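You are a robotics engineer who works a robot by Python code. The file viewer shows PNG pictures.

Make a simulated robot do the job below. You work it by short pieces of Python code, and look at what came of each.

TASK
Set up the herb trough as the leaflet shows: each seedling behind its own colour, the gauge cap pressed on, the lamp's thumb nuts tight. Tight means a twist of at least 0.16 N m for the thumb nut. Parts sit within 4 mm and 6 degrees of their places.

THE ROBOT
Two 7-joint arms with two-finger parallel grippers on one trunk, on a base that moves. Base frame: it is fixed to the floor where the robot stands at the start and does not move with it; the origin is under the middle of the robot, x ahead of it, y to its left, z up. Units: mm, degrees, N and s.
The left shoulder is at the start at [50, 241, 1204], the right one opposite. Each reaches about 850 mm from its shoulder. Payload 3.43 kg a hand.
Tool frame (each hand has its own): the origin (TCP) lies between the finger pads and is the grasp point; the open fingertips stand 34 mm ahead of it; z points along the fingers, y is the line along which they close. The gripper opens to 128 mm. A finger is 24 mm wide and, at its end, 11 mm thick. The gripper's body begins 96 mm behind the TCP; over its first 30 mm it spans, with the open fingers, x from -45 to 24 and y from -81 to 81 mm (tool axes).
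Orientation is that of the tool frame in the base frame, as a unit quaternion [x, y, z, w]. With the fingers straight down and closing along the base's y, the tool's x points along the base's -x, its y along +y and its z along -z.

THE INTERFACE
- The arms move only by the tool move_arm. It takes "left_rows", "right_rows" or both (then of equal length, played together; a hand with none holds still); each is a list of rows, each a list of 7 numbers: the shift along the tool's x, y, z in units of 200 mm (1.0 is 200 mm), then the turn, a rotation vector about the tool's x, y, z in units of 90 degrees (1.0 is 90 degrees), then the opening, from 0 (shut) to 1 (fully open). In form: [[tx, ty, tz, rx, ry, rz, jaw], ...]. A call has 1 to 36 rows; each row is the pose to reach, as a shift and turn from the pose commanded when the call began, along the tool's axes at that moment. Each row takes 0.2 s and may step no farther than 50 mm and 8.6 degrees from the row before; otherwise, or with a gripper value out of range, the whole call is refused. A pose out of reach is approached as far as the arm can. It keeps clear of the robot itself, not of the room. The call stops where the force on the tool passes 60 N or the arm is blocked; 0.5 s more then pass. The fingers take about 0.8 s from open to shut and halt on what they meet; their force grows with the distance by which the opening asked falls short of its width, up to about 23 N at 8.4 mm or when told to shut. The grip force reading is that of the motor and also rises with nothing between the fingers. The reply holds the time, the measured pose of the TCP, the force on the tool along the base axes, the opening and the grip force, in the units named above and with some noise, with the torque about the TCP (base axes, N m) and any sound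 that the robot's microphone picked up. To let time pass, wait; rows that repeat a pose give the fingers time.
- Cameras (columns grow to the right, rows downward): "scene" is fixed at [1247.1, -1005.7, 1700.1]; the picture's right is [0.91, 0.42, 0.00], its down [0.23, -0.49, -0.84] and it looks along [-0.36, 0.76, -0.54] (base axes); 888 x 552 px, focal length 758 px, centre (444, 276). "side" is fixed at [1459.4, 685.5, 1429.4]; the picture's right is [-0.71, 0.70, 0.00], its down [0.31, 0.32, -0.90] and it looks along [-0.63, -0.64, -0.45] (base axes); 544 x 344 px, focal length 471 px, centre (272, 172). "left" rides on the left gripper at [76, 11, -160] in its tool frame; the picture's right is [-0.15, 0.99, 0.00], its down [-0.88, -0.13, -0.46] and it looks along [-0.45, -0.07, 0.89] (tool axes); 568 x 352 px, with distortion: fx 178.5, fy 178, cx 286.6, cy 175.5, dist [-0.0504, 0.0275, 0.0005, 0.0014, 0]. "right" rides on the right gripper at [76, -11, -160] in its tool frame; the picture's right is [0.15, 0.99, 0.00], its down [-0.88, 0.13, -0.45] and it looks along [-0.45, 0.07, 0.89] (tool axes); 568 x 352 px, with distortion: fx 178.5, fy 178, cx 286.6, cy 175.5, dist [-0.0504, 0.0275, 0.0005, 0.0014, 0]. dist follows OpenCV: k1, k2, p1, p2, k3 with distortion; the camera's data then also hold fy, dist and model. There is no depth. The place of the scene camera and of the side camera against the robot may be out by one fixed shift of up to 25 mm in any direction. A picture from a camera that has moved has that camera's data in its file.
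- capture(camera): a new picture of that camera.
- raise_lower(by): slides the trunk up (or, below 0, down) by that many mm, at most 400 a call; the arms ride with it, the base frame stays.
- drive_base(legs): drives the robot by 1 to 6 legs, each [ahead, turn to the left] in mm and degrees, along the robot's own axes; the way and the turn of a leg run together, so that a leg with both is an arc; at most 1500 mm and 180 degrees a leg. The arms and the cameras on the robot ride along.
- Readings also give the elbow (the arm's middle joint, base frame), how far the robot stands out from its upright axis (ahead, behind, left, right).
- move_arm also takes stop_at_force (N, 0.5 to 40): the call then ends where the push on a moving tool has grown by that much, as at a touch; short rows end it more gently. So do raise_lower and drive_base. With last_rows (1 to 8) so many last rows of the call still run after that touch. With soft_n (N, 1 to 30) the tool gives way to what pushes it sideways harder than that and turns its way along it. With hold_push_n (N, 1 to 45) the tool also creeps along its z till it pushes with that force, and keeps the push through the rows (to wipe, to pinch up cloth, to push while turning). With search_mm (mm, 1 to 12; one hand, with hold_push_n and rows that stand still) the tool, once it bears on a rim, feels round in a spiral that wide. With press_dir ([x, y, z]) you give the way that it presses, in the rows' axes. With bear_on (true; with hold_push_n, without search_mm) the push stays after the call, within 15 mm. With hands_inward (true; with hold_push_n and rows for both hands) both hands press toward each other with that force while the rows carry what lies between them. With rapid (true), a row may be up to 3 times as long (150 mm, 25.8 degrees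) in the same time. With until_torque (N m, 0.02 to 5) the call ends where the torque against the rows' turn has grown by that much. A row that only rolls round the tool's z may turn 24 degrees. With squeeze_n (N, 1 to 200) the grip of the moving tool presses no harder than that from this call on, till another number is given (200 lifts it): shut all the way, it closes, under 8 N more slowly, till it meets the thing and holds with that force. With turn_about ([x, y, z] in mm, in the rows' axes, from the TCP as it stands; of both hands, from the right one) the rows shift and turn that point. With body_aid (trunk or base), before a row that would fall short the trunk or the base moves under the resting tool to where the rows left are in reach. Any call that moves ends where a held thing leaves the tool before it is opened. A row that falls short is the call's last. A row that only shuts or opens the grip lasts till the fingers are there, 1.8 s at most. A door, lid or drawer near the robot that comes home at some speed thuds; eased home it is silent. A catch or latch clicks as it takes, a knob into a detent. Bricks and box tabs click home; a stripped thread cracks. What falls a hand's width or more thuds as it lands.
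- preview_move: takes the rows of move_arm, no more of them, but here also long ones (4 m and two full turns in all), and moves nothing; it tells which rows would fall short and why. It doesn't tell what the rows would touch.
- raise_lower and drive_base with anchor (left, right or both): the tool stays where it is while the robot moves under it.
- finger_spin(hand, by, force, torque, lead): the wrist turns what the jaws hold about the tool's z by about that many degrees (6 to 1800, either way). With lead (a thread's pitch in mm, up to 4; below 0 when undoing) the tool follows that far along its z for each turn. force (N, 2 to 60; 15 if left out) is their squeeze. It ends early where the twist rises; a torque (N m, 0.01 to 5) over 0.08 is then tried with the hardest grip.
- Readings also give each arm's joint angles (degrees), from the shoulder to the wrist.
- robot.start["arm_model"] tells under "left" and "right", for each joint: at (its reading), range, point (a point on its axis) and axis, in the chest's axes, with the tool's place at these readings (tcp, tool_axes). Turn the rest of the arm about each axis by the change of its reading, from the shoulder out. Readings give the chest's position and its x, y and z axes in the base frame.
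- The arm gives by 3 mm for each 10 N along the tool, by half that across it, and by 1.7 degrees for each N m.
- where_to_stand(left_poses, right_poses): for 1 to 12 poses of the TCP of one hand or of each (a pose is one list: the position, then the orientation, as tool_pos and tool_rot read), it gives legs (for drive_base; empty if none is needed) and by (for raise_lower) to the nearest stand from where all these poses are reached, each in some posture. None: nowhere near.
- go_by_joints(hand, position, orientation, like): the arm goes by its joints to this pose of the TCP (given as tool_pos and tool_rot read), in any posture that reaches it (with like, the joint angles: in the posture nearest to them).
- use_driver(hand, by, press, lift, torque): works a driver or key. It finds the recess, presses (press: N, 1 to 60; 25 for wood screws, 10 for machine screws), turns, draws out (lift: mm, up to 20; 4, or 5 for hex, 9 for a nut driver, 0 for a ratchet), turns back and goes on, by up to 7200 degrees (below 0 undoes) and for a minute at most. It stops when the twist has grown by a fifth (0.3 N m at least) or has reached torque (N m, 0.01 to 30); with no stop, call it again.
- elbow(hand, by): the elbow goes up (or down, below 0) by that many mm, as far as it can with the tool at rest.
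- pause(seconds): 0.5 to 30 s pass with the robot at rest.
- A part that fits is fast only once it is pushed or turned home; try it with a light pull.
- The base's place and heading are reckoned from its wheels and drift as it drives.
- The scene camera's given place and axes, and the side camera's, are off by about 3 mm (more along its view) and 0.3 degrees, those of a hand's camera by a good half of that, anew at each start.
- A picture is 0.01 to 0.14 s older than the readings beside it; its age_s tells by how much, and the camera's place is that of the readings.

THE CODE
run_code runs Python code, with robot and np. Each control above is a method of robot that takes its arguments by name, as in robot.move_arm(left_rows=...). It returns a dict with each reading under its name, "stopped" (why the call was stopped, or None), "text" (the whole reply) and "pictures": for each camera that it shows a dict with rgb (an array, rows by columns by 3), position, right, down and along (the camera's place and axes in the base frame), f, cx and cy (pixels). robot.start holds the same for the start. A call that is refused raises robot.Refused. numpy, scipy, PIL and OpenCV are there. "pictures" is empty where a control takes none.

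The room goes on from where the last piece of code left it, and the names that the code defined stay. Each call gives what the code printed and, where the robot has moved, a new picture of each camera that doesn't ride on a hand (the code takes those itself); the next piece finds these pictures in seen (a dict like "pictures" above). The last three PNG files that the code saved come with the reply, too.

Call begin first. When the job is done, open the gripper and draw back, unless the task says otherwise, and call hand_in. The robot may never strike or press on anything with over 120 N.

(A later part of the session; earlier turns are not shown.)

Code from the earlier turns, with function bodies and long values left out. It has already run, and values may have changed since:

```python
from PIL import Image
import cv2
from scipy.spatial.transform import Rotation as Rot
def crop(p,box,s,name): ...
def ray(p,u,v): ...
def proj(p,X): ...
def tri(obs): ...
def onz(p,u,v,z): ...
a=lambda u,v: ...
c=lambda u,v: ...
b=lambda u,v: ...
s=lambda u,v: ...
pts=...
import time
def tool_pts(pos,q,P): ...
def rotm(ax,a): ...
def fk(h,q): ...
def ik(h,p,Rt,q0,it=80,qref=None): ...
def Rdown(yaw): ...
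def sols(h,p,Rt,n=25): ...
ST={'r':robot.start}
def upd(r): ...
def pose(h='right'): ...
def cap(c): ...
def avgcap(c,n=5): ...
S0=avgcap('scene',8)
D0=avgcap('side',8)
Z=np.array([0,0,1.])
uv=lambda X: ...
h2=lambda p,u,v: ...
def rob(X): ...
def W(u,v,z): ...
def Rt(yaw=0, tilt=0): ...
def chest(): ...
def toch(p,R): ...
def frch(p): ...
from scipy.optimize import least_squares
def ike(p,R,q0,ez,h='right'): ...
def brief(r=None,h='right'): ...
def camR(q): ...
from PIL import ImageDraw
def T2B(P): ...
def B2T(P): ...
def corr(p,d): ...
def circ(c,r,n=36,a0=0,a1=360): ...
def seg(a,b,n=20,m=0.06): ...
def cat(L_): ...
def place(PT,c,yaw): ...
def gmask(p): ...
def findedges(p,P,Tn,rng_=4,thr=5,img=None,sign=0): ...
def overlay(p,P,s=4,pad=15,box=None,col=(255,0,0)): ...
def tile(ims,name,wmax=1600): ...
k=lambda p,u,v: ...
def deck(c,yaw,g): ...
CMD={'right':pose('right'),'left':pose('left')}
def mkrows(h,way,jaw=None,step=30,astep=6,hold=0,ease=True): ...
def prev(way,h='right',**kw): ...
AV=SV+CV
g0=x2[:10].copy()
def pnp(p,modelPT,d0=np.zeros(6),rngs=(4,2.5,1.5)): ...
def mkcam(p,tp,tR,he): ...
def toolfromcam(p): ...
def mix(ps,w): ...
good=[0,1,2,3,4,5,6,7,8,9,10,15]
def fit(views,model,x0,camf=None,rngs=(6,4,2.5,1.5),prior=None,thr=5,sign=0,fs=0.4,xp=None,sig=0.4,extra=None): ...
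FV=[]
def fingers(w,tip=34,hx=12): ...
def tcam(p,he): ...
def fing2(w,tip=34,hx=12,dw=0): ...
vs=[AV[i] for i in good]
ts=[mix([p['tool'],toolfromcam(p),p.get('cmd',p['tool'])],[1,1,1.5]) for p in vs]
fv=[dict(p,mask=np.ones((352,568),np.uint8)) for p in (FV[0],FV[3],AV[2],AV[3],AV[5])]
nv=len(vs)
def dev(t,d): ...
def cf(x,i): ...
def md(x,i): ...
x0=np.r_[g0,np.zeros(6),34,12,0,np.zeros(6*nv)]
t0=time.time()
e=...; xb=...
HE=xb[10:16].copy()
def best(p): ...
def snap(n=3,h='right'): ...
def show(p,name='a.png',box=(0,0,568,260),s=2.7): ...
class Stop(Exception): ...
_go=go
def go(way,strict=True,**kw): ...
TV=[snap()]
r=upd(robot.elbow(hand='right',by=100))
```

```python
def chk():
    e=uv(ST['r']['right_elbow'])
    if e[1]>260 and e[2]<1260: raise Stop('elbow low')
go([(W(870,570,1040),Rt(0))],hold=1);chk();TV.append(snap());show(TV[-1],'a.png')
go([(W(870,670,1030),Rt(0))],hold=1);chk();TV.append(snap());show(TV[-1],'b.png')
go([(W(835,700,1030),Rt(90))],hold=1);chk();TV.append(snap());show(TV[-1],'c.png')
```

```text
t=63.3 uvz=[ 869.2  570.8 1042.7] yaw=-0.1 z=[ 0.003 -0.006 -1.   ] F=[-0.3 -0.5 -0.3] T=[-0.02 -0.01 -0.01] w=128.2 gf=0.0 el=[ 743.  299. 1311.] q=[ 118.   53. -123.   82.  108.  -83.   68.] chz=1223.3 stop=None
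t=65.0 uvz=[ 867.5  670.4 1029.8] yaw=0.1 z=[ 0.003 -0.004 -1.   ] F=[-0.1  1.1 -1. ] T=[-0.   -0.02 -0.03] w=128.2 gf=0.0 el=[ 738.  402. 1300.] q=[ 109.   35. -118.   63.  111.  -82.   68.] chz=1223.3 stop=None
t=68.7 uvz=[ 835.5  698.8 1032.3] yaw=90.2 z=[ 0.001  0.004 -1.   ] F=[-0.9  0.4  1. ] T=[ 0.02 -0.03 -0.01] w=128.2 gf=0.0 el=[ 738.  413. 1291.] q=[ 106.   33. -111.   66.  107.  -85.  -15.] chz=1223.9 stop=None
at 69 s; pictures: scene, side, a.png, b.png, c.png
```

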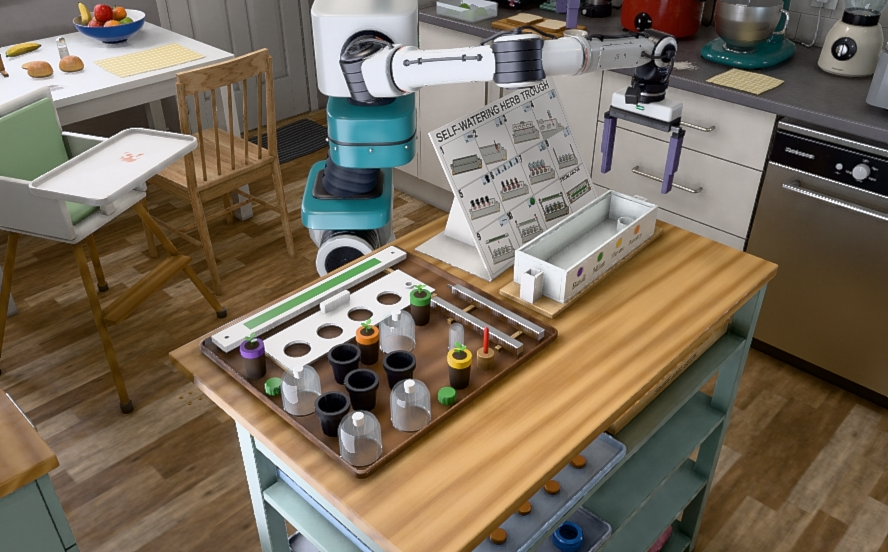

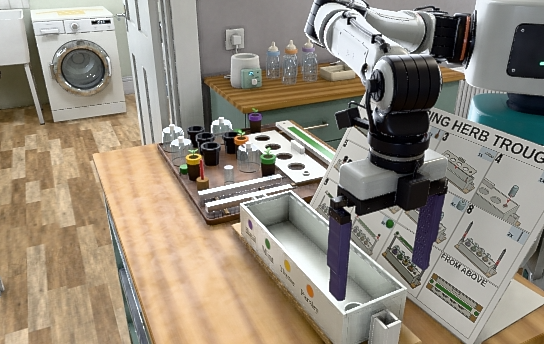

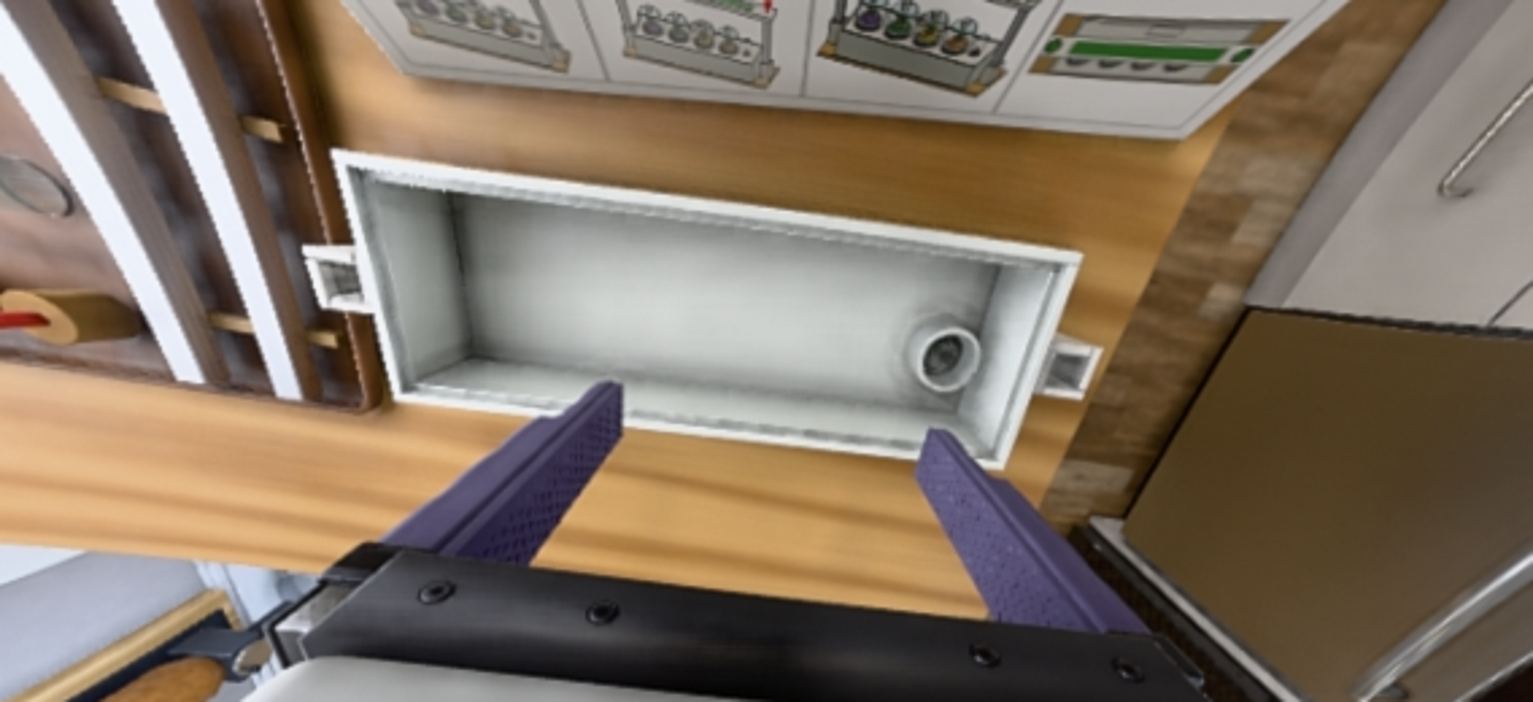

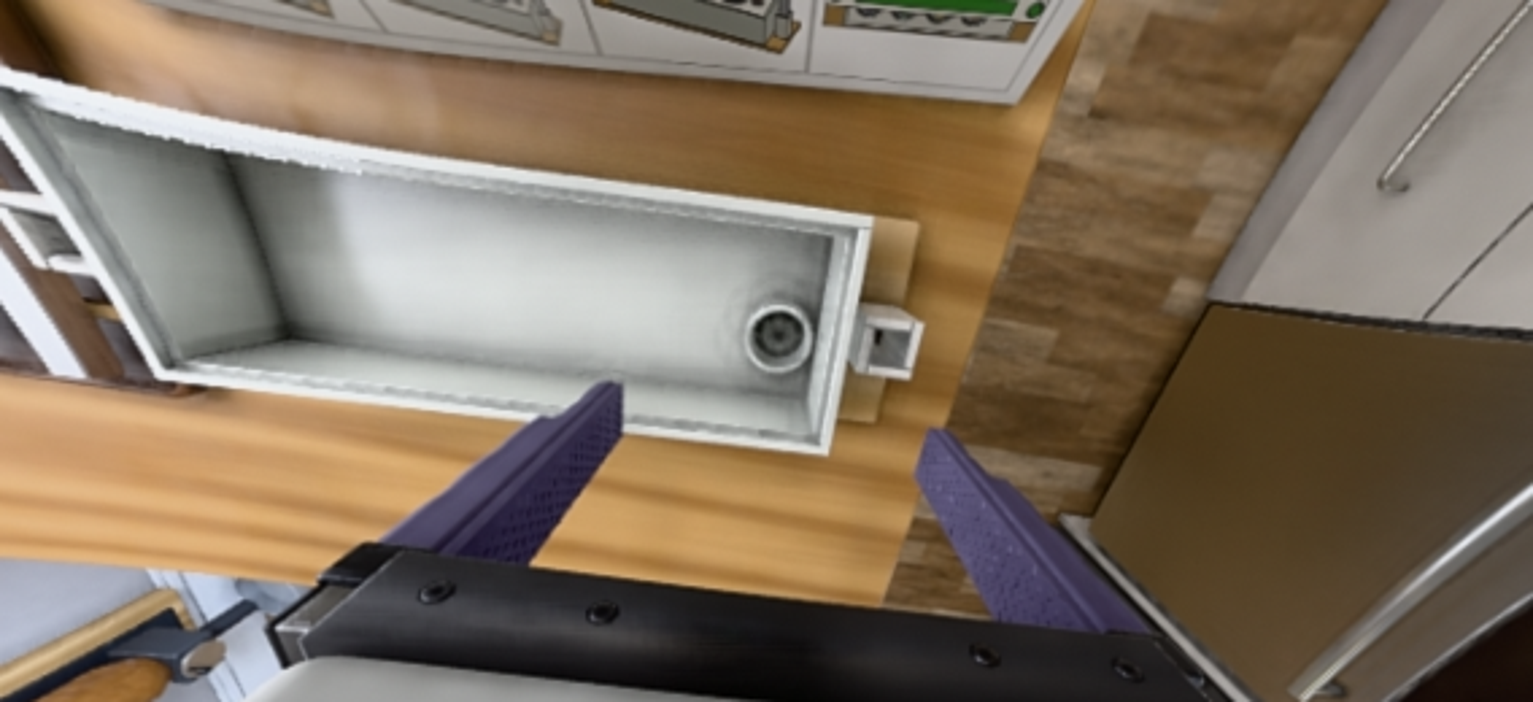

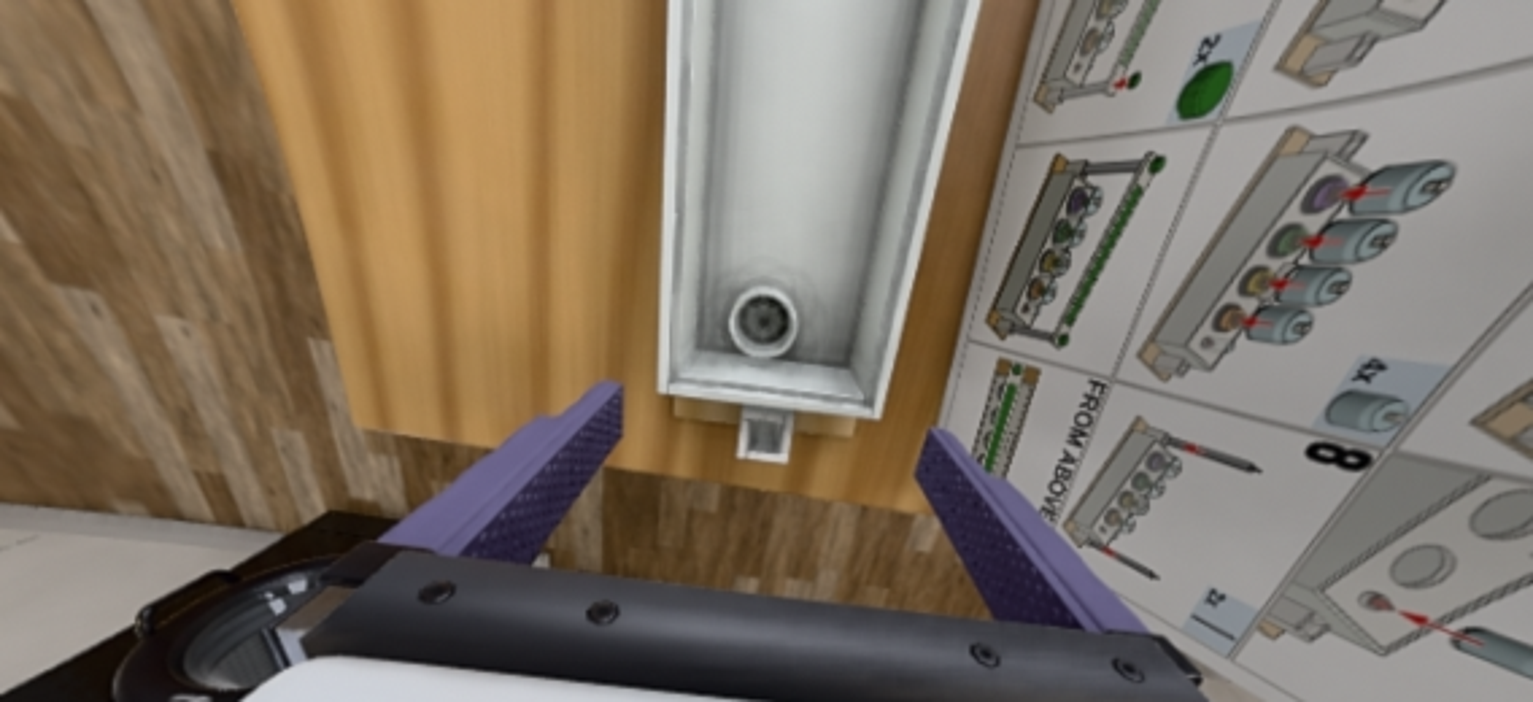

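```python
go([(W(835,770,1030),Rt(90))],hold=1);chk();TV.append(snap());show(TV[-1],'a.png')
go([(W(840,600,1040),Rt(90))],hold=1);chk();TV.append(snap())
go([(W(840,440,1030),Rt(90))],hold=1);chk();TV.append(snap());show(TV[-1],'b.png')
for n,o in {'nearR':[k(TV[0],1197,222),k(TV[1],922,338),k(TV[2],652,153),k(TV[3],332,149)],'farR':[k(TV[0],1097,443),k(TV[1],834,503),k(TV[2],582,366),k(TV[3],394,401),k(TV[4],157,380)],
 'nearL':[k(TV[2],1171,453),k(TV[3],1083,253),k(TV[4],873,215),k(TV[5],881,418)],'farL':[k(TV[3],1003,469),k(TV[4],829,455),k(TV[5],658,392)],
 'well':[k(TV[3],948,357),k(TV[4],779,339),k(TV[5],763,322)],'sockL':[k(TV[2],1121,526),k(TV[3],1072,369),k(TV[4],890,349),k(TV[5],764,440)],'sockR':[k(TV[0],1087,334),k(TV[1],849,408),k(TV[2],578,248),k(TV[3],336,281)],
 'floattip':[k(TV[0],707,384),k(TV[1],497,340),k(TV[2],80,123)],'cork':[k(TV[0],714,366),k(TV[1],535,326),k(TV[2],221,154)],'board':[k(TV[0],1037,209),k(TV[1],858,291),k(TV[2],619,129)]}.items():
    X,e=tri(o);print(n,uv(X),e)
```

```text
t=70.4 uvz=[ 834.8  768.3 1031.8] yaw=90.0 z=[ 0.001  0.002 -1.   ] F=[0.  0.9 0. ] T=[ 0.02 -0.02  0.02] w=128.2 gf=0.0 el=[ 707.  493. 1275.] q=[ 101.   18. -108.   43.  108.  -88.  -21.] chz=1223.9 stop=None
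t=72.7 uvz=[ 840.9  600.7 1040.2] yaw=90.0 z=[ 0.001  0.002 -1.   ] F=[-0.2  0.8  0.2] T=[ 0.01  0.03 -0.02] w=128.2 gf=0.0 el=[ 748.  315. 1292.] q=[ 111.   52. -112.   85.  104.  -86.  -15.] chz=1224.0 stop=None
t=74.7 uvz=[ 839.6  439.6 1030.9] yaw=90.0 z=[ 0.002  0.003 -1.   ] F=[0.6 0.6 0.3] T=[ 0.01 -0.02  0.01] w=128.2 gf=0.0 el=[ 708.  173. 1250.] q=[ 116.   81. -112.  104.   95.  -93.  -23.] chz=1224.0 stop=None
nearR [789.3 365.9 958.6] [4.3, 5.5, 1.2, 0.8]
farR [900.5 371.9 962.8] [0.7, 0.6, 1.0, 0.2, 0.5]
nearL [780.8 698.9 960.9] [0.6, 0.6, 0.5, 0.3]
farL [893.  702.8 959.7] [0.7, 0.1, 0.6]
well [845.8 669.2 916.1] [1.6, 0.5, 1.2]
sockL [835.8 723.9 949.7] [0.3, 1.8, 1.1, 1.6]
sockR [845.3 348.  952.1] [0.7, 1.0, 0.5, 0.2]
floattip [901.  153.2 962.2] [0.3, 0.2, 0.3]
cork [903.2 151.6 911.4] [1.0, 0.7, 0.8]
board [786.9 328.4 889.2] [0.5, 0.7, 0.3]
at 75 s; pictures: scene, side, a.png, b.png
```

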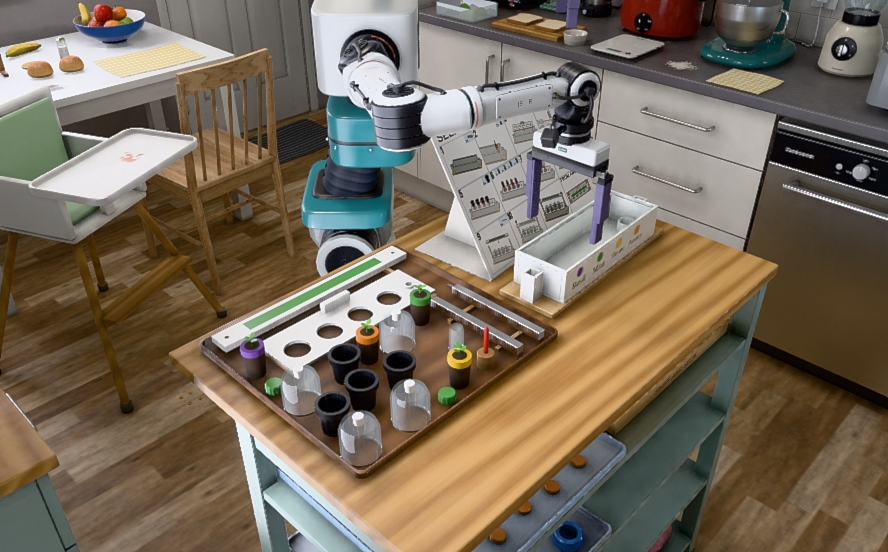

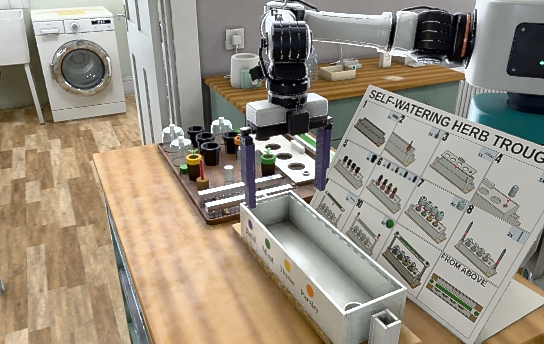

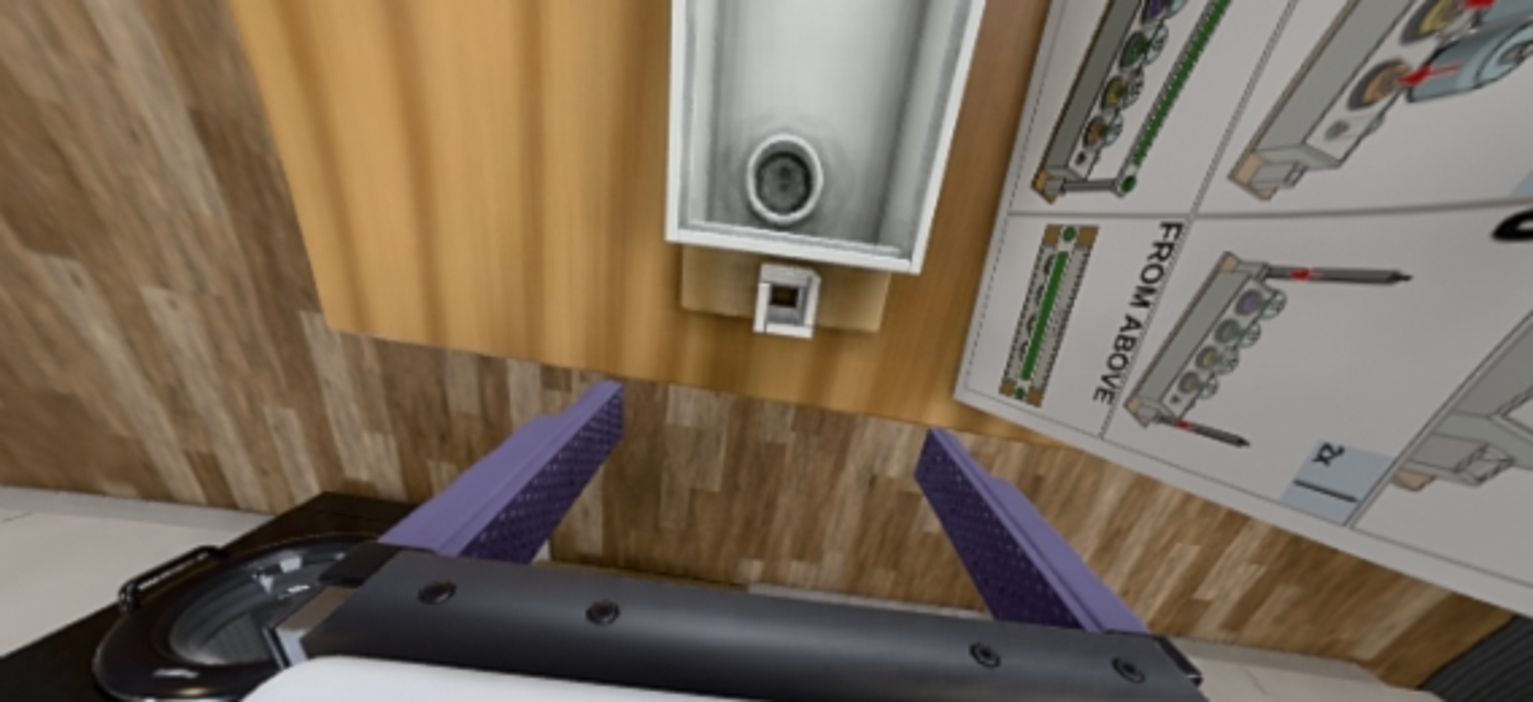

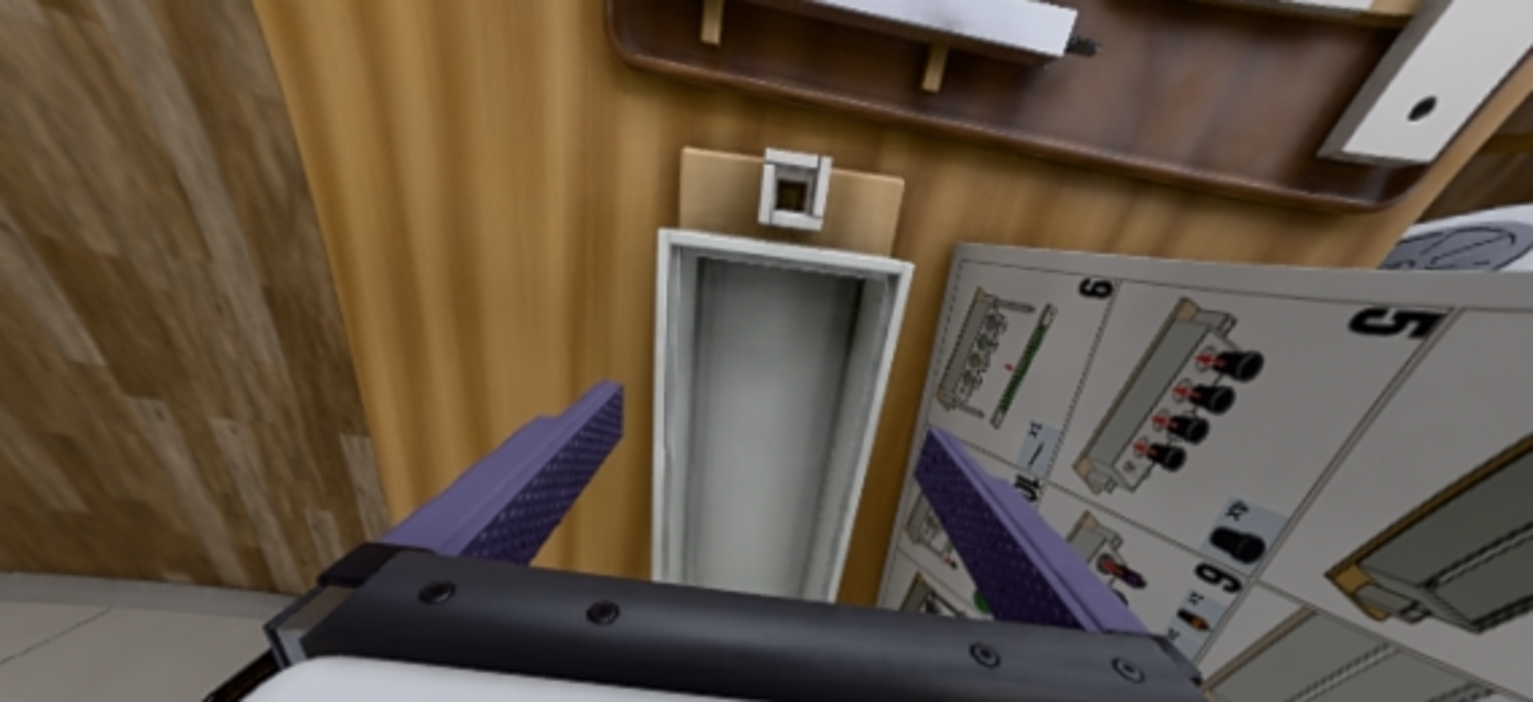

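```python
def rect(a_,b_,z,c=(0,0),na=12,nb=30,m=0.06):
    P=[[c[0]+sa*a_,c[1]+sb*b_,z] for sa,sb in((1,-1),(1,1),(-1,1),(-1,-1))]
    return cat([seg(P[i],P[(i+1)%4],nb if i%2==0 else na,m) for i in range(4)])
def camdev(p,d): return mkcam(p,*dev((p['tp'],p['tR']),d),HE)
def trough(c,yaw,g):
    a_,b_,wu,wv,wz,wr,sv,sz,sa=g
    L_=[rect(a_,b_,0,na=14,nb=40),circ([wu,wv,wz],wr,24),rect(sa,sa,sz,(0,sv),4,4,.2),rect(sa,sa,sz,(0,-sv),4,4,.2)]
    return place(cat(L_),c,yaw)
vs=TV[2:];nv=len(vs)
x0=np.r_[840.8,535.6,960.5,1.4,56,166,8,133.5,-44.5,18,188,-10,13.5,np.zeros(6*nv)]
xt,e=fit(vs,lambda x,i:trough(x[:3],x[3],x[4:13]),x0,camf=lambda x,i:camdev(vs[i],x[13+6*i:19+6*i]),prior=[100]*13+[.5,.5,.5,.05,.05,.05]*nv,rngs=(2,1.5,1.2),sig=0.6)
print(xt[:13].round(2),e);print(xt[13:].reshape(-1,6).round(2))
tile([overlay(camdev(vs[i],xt[13+6*i:19+6*i]),trough(xt[:3],xt[3],xt[4:13])[0],b_,box=bx) for i,b_,bx in ((1,4.5,(100,45,420,185)),(4,6,(235,30,355,135)),(6,6,(230,45,350,150)))],'a.png')
```

```text
[840.99 534.59 960.41   1.43  56.31 166.74   8.23 136.17 -39.72  17.04 188.51 -12.54  14.26] [(132, 0.09), (138, 0.13), (138, 0.08), (83, 0.1), (66, 0.14), (105, 0.1), (74, 0.11)]
[[-0.13 -0.33  0.2  -0.01  0.   -0.  ]
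 [ 0.29 -0.34  0.2  -0.01 -0.   -0.03]
 [ 0.02  0.28 -0.07  0.01 -0.    0.01]
 [-0.42  0.08  0.15 -0.    0.01  0.01]
 [ 0.04  0.15  0.1  -0.   -0.    0.  ]
 [ 0.45 -0.36 -0.54 -0.01 -0.01  0.  ]
 [-0.27  0.53 -0.03  0.    0.    0.02]]
at 75 s; pictures: a.png
```

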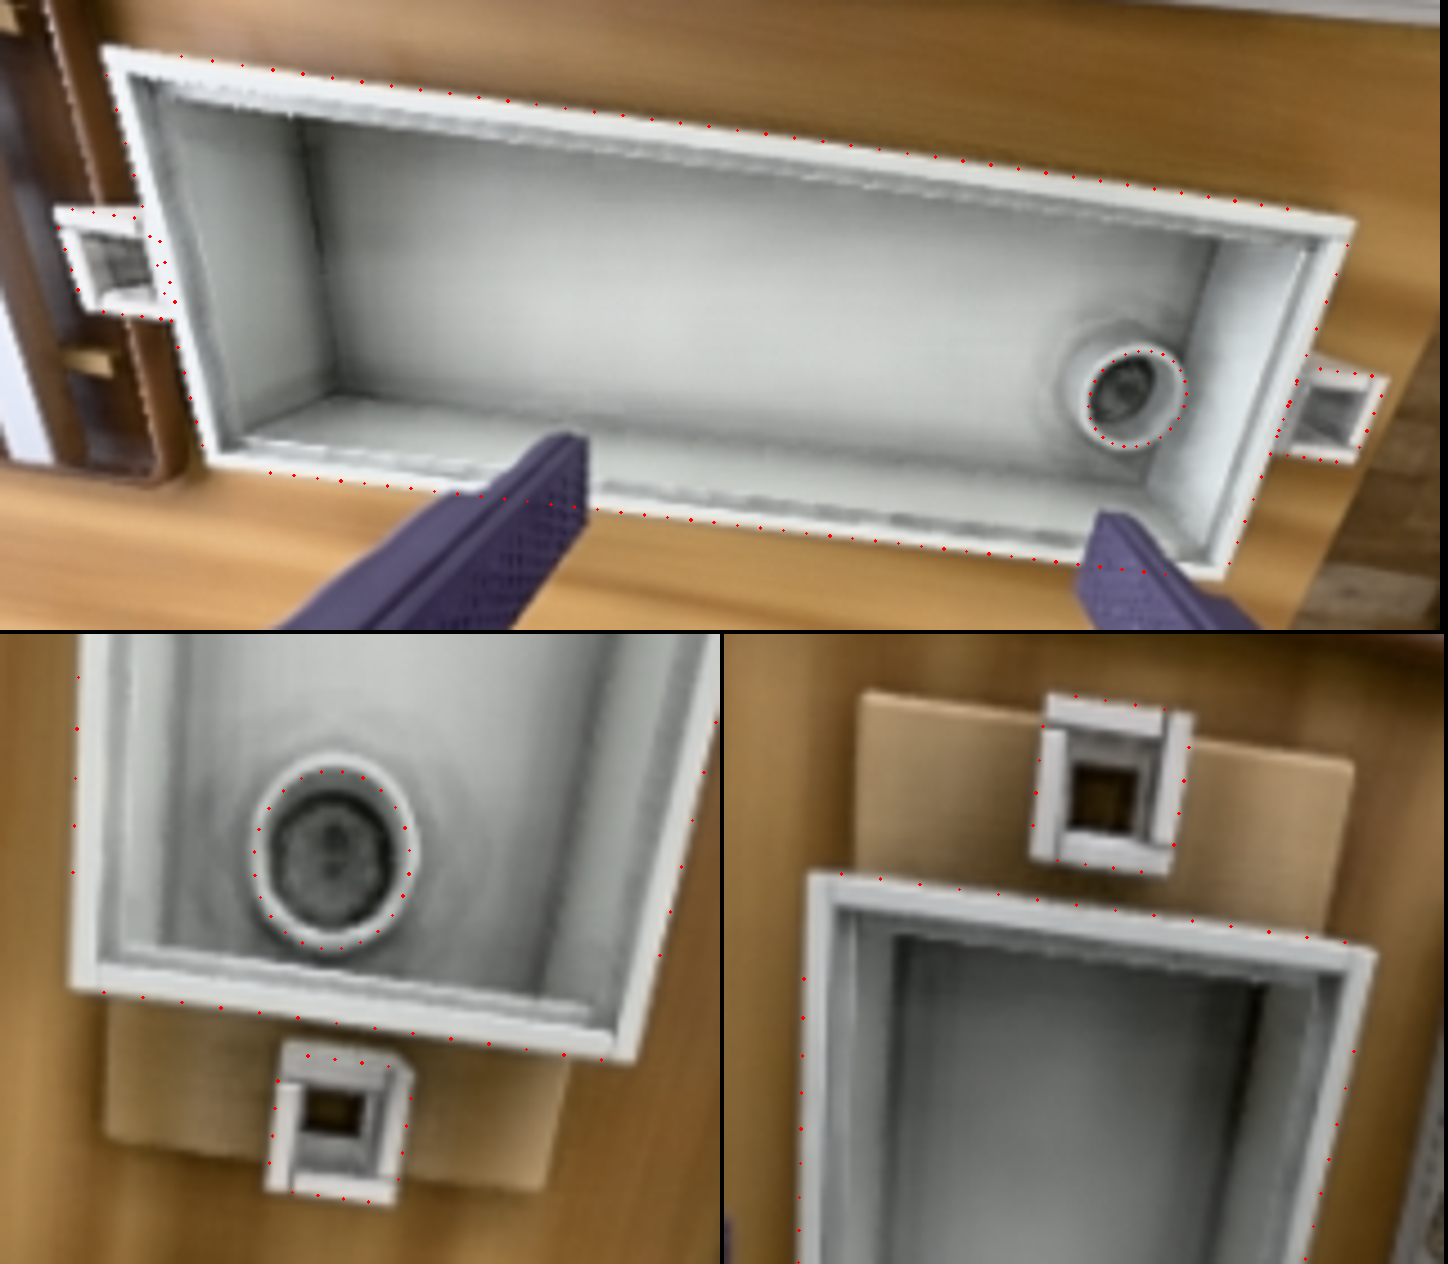

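```python
TR=(xt[:3].copy(),xt[3])
def trp(a_,b_,z=0,tr=None):
    tr=tr or TR;return place((np.array([[a_,b_,z]],float),np.zeros((1,3))),tr[0],tr[1])[0][0]
for i,p in enumerate(vs): TV[2+i]=camdev(p,xt[13+6*i:19+6*i])
def ortho(p,c,half=30,s=6,yaw=0,grid=10,circles=(),gain=1.0,half2=None):
    h2_=half2 or half
    a_=(np.arange(int(2*half*s))+.5)/s-half;b_=(np.arange(int(2*h2_*s))+.5)/s-h2_
    A_,B_=np.meshgrid(a_,b_,indexing='ij')  # rows: +u down, cols: +v right
    P=np.stack([A_,B_,0*A_],-1).reshape(-1,3)@Rot.from_euler('z',yaw,degrees=True).as_matrix().T+c
    x=proj(p,T2B(P)).reshape(A_.shape+(2,)).astype(np.float32)
    im=cv2.remap(p['rgb'],x[...,0],x[...,1],cv2.INTER_CUBIC)
    im=Image.fromarray(np.clip(im*float(gain),0,255).astype(np.uint8));d=ImageDraw.Draw(im)
    cx,cy=h2_*s-.5,half*s-.5
    if grid:
        for i in range(-int(half//grid),int(half//grid)+1):
            for j in range(-int(h2_//grid),int(h2_//grid)+1):
                X,Y=cx+j*grid*s,cy+i*grid*s;r_=4 if i==j==0 else 1.5
                d.line([X-r_,Y,X+r_,Y],fill=(0,255,255));d.line([X,Y-r_,X,Y+r_],fill=(0,255,255))
    for r_ in circles:
        for t in np.arange(0,360,6): 
            X,Y=cx+r_*s*np.cos(np.radians(t)),cy+r_*s*np.sin(np.radians(t));d.ellipse([X-.7,Y-.7,X+.7,Y+.7],fill=(255,0,0))
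    return im
vv=[TV[i] for i in(3,4,5,6)]
xw,e=fit(vv,lambda x,i:circ(x[:3],x[3]),np.r_[trp(8,136,-41),15.5],rngs=(1.2,1.0),sign=1);print(xw,e)
xw2,e=fit(vv,lambda x,i:circ(x[:3],x[3]),np.r_[trp(8,136,-41),15.5],rngs=(1.2,1.0),sign=-1);print(xw2,e)
ims=[ortho(p,trp(8,136,-41),25,7,TR[1],circles=(15,18)) for p in vv]
ims+=[ortho(TV[i],trp(0,188,-11),25,7,TR[1],grid=5) for i in(3,4,5,6)]+[ortho(TV[i],trp(0,-188,-11),25,7,TR[1],grid=5) for i in(0,1,2,8)]
tile(ims,'a.png')
```

```text
[845.78103886 668.9027249  919.17707855  18.83739937] [(36, 0.13), (36, 0.11), (36, 0.17), (36, 0.12)]
[845.67684287 668.76194152 921.04798083  15.14939614] [(31, 0.07), (31, 0.13), (30, 0.15), (35, 0.34)]
at 75 s; pictures: a.png
```

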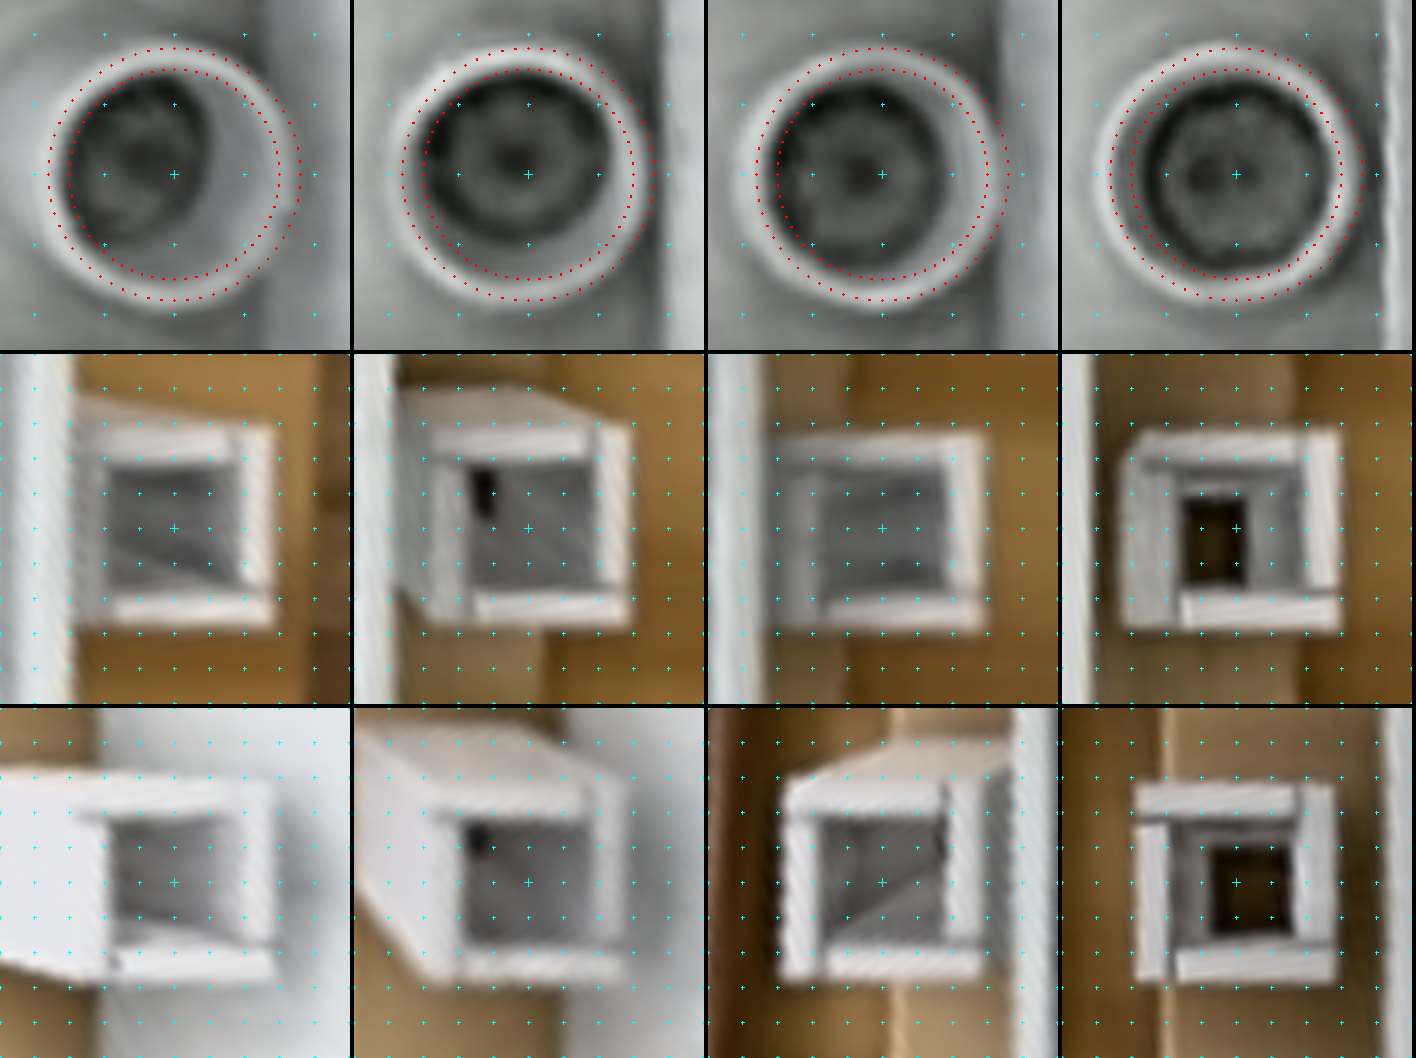

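```python
DK=xb[:10].copy()
def fixcam(p,d):
    q=dict(p);R=camR(p);R=Rot.from_matrix(R).as_matrix();c0=T2B([780,300,930])
    Rr_=Rot.from_rotvec(np.radians(d[3:6])).as_matrix()
    q['position']=c0+Rr_@(p['position']-c0)+d[:3];q['right'],q['down'],q['along']=(Rr_@R).T;q['cx']=p['cx']-.5;q['cy']=p['cy']-.5;return q
# initial alignment from hand-picked points
known={'floattip':[901,153.2,962.2],'h4':[662.5,166.4,898.4],'h1':[658.1,-37.6,898.4],'tr_near_R':trp(-56,-166.5),'tr_far_R':trp(56,-166.5),'tr_far_L':trp(56,166.5),'tr_near_L':trp(-56,166.5),'sockL':trp(0,188,-11),'sockR':trp(0,-188,-11)}
FC={}
for j,(nm,p) in enumerate((('scene',S0),('side',D0))):
    X=T2B(np.array([known[n] for n in known]));px=np.array([pts[n][j][1:] for n in known])
    s_=least_squares(lambda d:np.r_[(proj(fixcam(p,d),X)-px).ravel(),d[3:]/2,(d[:3]-[0,-10,-22])/20],np.zeros(6));print(nm,s_.x.round(2),np.abs(s_.fun[:-6]).mean())
    def mdl(x,i):
        g=DK[4:10];L_=[place(cat([circ([g[0],g[1]+g[2]*k_,0],g[3],24) for k_ in range(4)]+[seg([-g[4],-g[5],0],[-g[4],-50,0],12),seg([-g[4],70,0],[-g[4],g[5],0],10)]),DK[:3],DK[3])]
        a_,b_=56.2,166.6
        if nm=='scene': L_+=[place(seg([-g[4],g[5],0],[g[4],g[5],0],10),DK[:3],DK[3]),place(cat([seg([-a_,-b_,0],[-a_,b_,0],25),seg([-a_,b_,0],[a_,b_,0],12)]),*TR)]
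        else: L_+=[place(seg([-g[4],-g[5],0],[g[4],-g[5],0],10),DK[:3],DK[3]),place(cat([seg([-a_,-b_,0],[-a_,b_,0],25),seg([-a_,-b_,0],[a_,-b_,0],12),seg([-a_,b_,0],[a_,b_,0],12),seg([a_,-b_,0],[a_,b_,0],25)]),*TR)]
        return cat(L_)
    d,e=fit([p],mdl,s_.x,camf=lambda x,i:fixcam(p,x),prior=[1,1,1,.15,.15,.15],rngs=(1.5,1.0),sig=0.8);print(d.round(2),e);FC[nm]=d
    overlay(fixcam(p,d),cat([mdl(0,0),trough(*TR,[56.2,166.6,8,134.1,-40.4,15.5,188,-11,14.2])])[0],3.8 if nm=='scene' else 6).save('a.png' if nm=='scene' else 'b.png')
```

```text
scene [  2.15 -19.01 -26.15   0.03   0.3   -0.22] 0.5720273256275195
[  2.39 -19.56 -26.24   0.07   0.21  -0.34] [(147, 0.13)]
side [  9.16 -16.62 -16.95   0.31  -0.02  -0.42] 0.48368265874413097
[  9.61 -17.35 -17.4    0.21  -0.06  -0.29] [(192, 0.19)]
at 75 s; pictures: a.png, b.png
```

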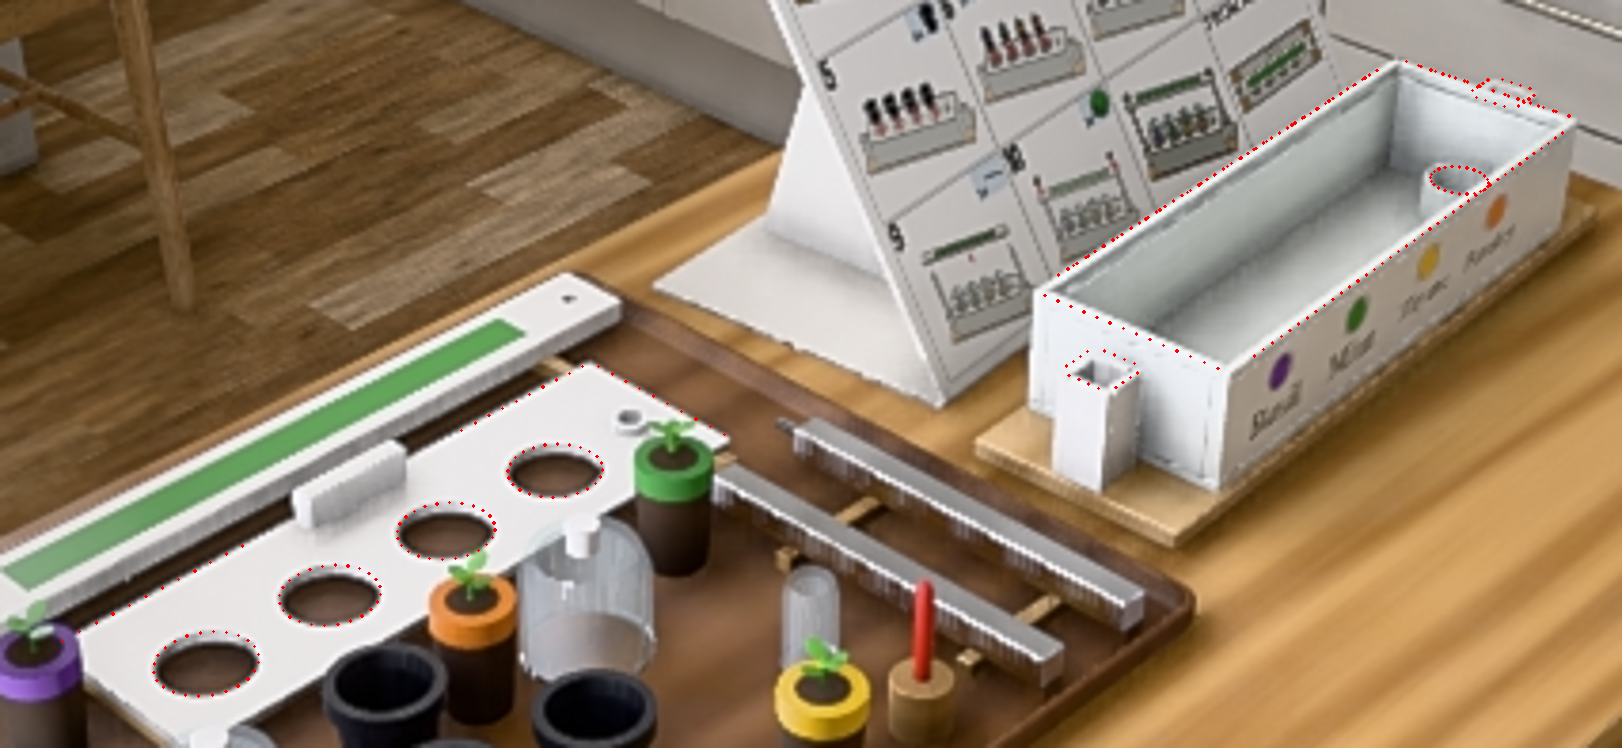

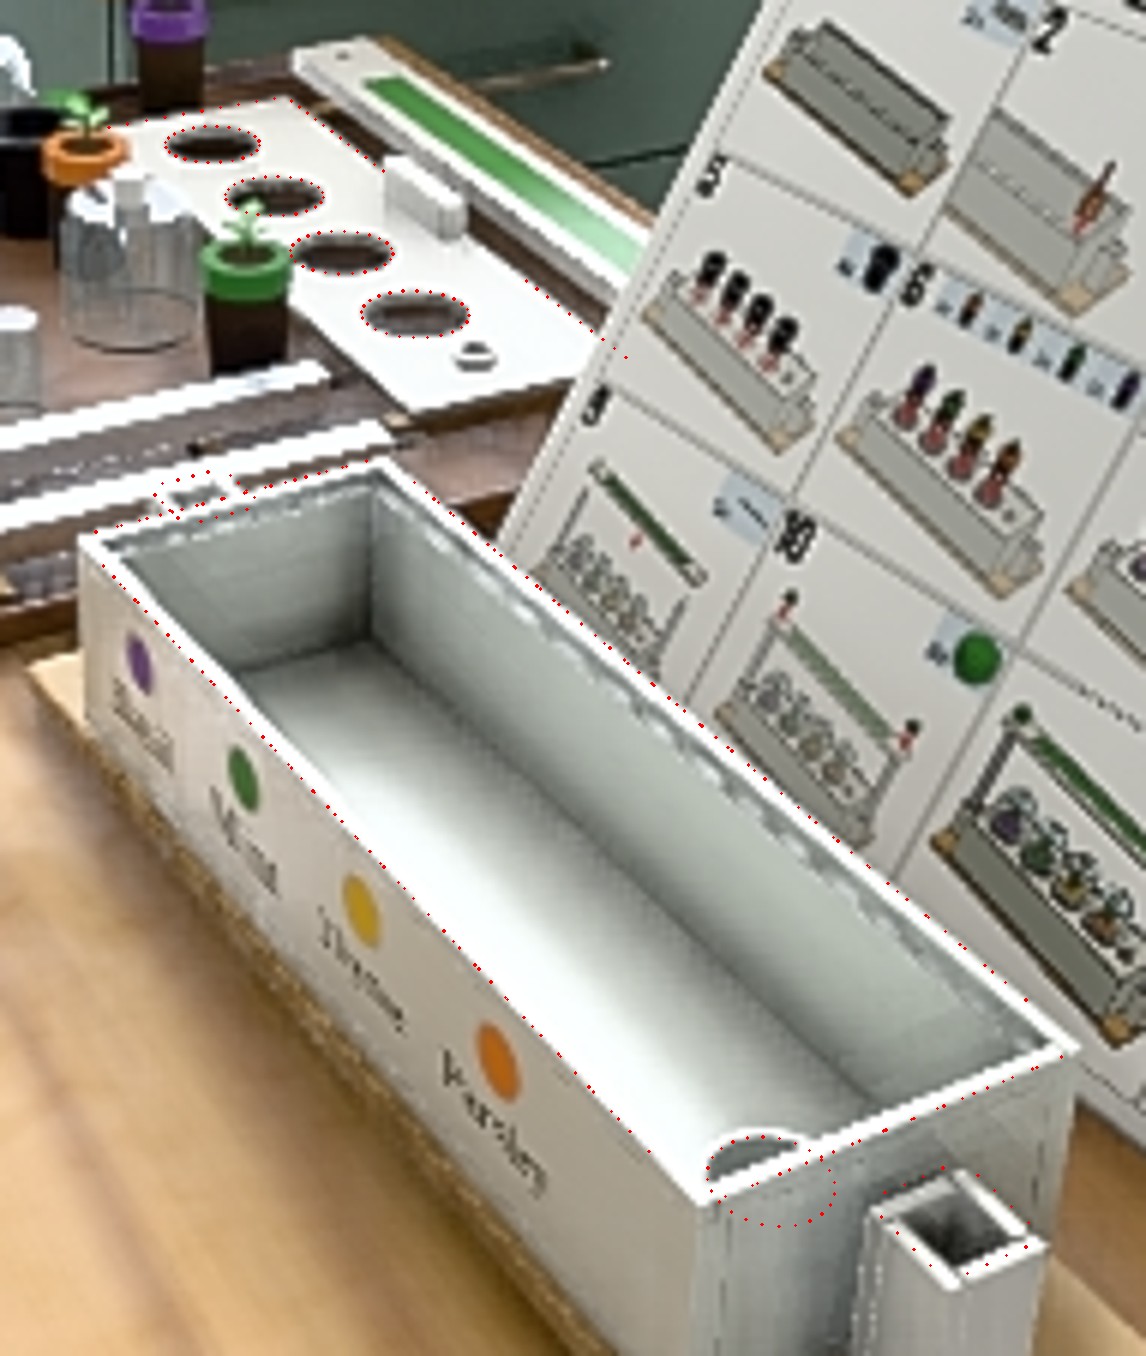

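```python
SC=fixcam(S0,FC['scene']);DC=fixcam(D0,FC['side'])
def fixed(c,n=3): return fixcam(avgcap(c,n),FC[c])
for i,gi in enumerate(good):
    AV[gi]=dict(mkcam(AV[gi],*dev(ts[i],xb[19+6*i:25+6*i]),HE))
SV=AV[:5]
a=lambda u,v:(SC,190+(u+.5)/4-.5,230+(v+.5)/4-.5)
c=lambda u,v:(DC,140+(u+.5)/5-.5,100+(v+.5)/5-.5)
OB={}
for n,o in {'purple':[a(248,462),c(576,75),k(SV[1],634,84),k(SV[2],388,241)],'green':[a(921,258),c(640,285),k(SV[0],852,276),k(SV[3],808,167)],'yellow':[a(1078,500),c(269,285),k(SV[0],697,497),k(SV[3],1053,366),k(TV[0],600,356)],'orange':[a(709,405),c(507,190),k(SV[0],617,261),k(SV[4],791,179)],
'dome1':[a(432,552),c(406,90),k(SV[0],352,222),k(SV[1],638,313)],'dome2':[a(672,740),c(160,125),k(SV[1],624,516),k(TV[0],191,293)],'dome3':[a(878,608),c(205,185),k(SV[1],757,540),k(SV[4],457,126),k(TV[0],394,333)],'dome4':[a(825,325),c(543,213),k(SV[0],718,290),k(SV[3],816,328),k(SV[4],800,307)],
'pot1':[a(617,495),k(SV[0],530,255),k(SV[1],782,334),k(SV[4],757,45)],'pot2':[a(570,685),k(SV[0],404,356),k(TV[0],180,144)],'pot3':[a(686,597),k(SV[0],501,359),k(SV[1],732,426),k(TV[0],327,162)],'pot4':[a(837,522),c(352,230),k(SV[1],830,454),k(SV[4],633,198),k(TV[0],478,209)],
'cap':[a(1066,385),c(443,335),k(TV[0],730,254),k(SV[3],972,229)],'nut1':[a(334,610),k(SV[0],378,119),k(SV[1],642,212)],'nut2':[a(1028,648),c(222,333),k(SV[1],833,525),k(SV[4],538,273)],'float':[a(1185,393),c(306,302),k(TV[0],707,384),k(TV[1],497,340),k(TV[2],80,123)],
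'lampR':[a(146,429),k(SV[2],419,42)],'lampL':[a(810,92),k(SV[2],1108,185),k(SV[4],1098,493),k(TV[8],1421,108)]}.items():
    X,e=tri(o);OB[n]=uv(X);print(n,uv(X),e)
def elev(p,c,z0,z1,half=35,s=6,gain=1,marks=()):
    d=B2T(p['position'])[:2]-c[:2];d/=np.linalg.norm(d);r_=np.array([-d[1],d[0],0])
    zz=z1-(np.arange(int((z1-z0)*s))+.5)/s;aa=(np.arange(int(2*half*s))+.5)/s-half
    Zz,A_=np.meshgrid(zz,aa,indexing='ij');P=np.array([c[0],c[1],0])+A_.reshape(-1,1)*r_+Zz.reshape(-1,1)*Z
    x=proj(p,T2B(P)).reshape(A_.shape+(2,)).astype(np.float32)
    im=Image.fromarray(np.clip(cv2.remap(p['rgb'],x[...,0],x[...,1],cv2.INTER_CUBIC)*float(gain),0,255).astype(np.uint8));d=ImageDraw.Draw(im)
    for z in range(int(np.ceil(z0/10)*10),int(z1)+1,10):
        d.text((1,(z1-z)*s-6),str(z),fill=(0,255,255))
        for j in range(-int(half//10),int(half//10)+1):
            X,Y=(half+j*10)*s-.5,(z1-z)*s-.5;q=3 if j==0 else 1.5;d.line([X-q,Y,X+q,Y],fill=(0,255,255));d.line([X,Y-q,X,Y+q],fill=(0,255,255))
    return im
tile([elev(DC,OB[n],870,980,32,6,1.3) for n in('float','cap','yellow','pot4')]+[elev(SC,OB[n],865,975,32,6,1.3) for n in('float','yellow','dome3','nut2')],'a.png')
```

```text
purple [ 645.9 -111.9  941.6] [1.3, 0.5, 0.7, 0.7]
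green [741.3 167.7 940.8] [0.2, 0.2, 0.5, 0.6]
yellow [901.   90.7 941.7] [1.1, 0.1, 0.5, 1.9, 1.3]
orange [753.   33.7 942.4] [0.4, 0.3, 0.4, 0.1]
dome1 [ 754.4 -104.7  952.3] [0.5, 0.3, 1.1, 0.5]
dome2 [ 895.1 -111.7  952.6] [0.1, 0.2, 0.5, 0.3]
dome3 [899.4 -16.3 953.5] [0.3, 0.5, 0.7, 0.3, 0.9]
dome4 [759.   93.1 953.2] [0.3, 0.4, 0.3, 0.2, 0.4]
pot1 [758.6 -21.  932.4] [1.0, 0.8, 1.1, 2.0]
pot2 [ 830.7 -105.3  934.4] [0.9, 0.9, 1.0]
pot3 [824.5 -44.1 932.8] [0.7, 1.3, 0.3, 1.4]
pot4 [835.   25.2 932.6] [0.3, 0.8, 0.6, 0.5, 0.4]
cap [837.2 154.6 928.7] [0.6, 1.0, 0.9, 1.0]
nut1 [ 701.5 -116.7  900.8] [0.2, 0.4, 0.5]
nut2 [913.3  47.8 900.4] [0.7, 1.0, 0.9, 0.7]
float [902.1 151.7 959.4] [0.7, 0.6, 1.2, 0.6, 1.5]
lampR [ 553.5 -102.7  904.3] [0.3, 0.3]
lampL [561.7 272.7 905.6] [1.1, 0.4, 1.2, 0.6]
at 75 s; pictures: a.png
```

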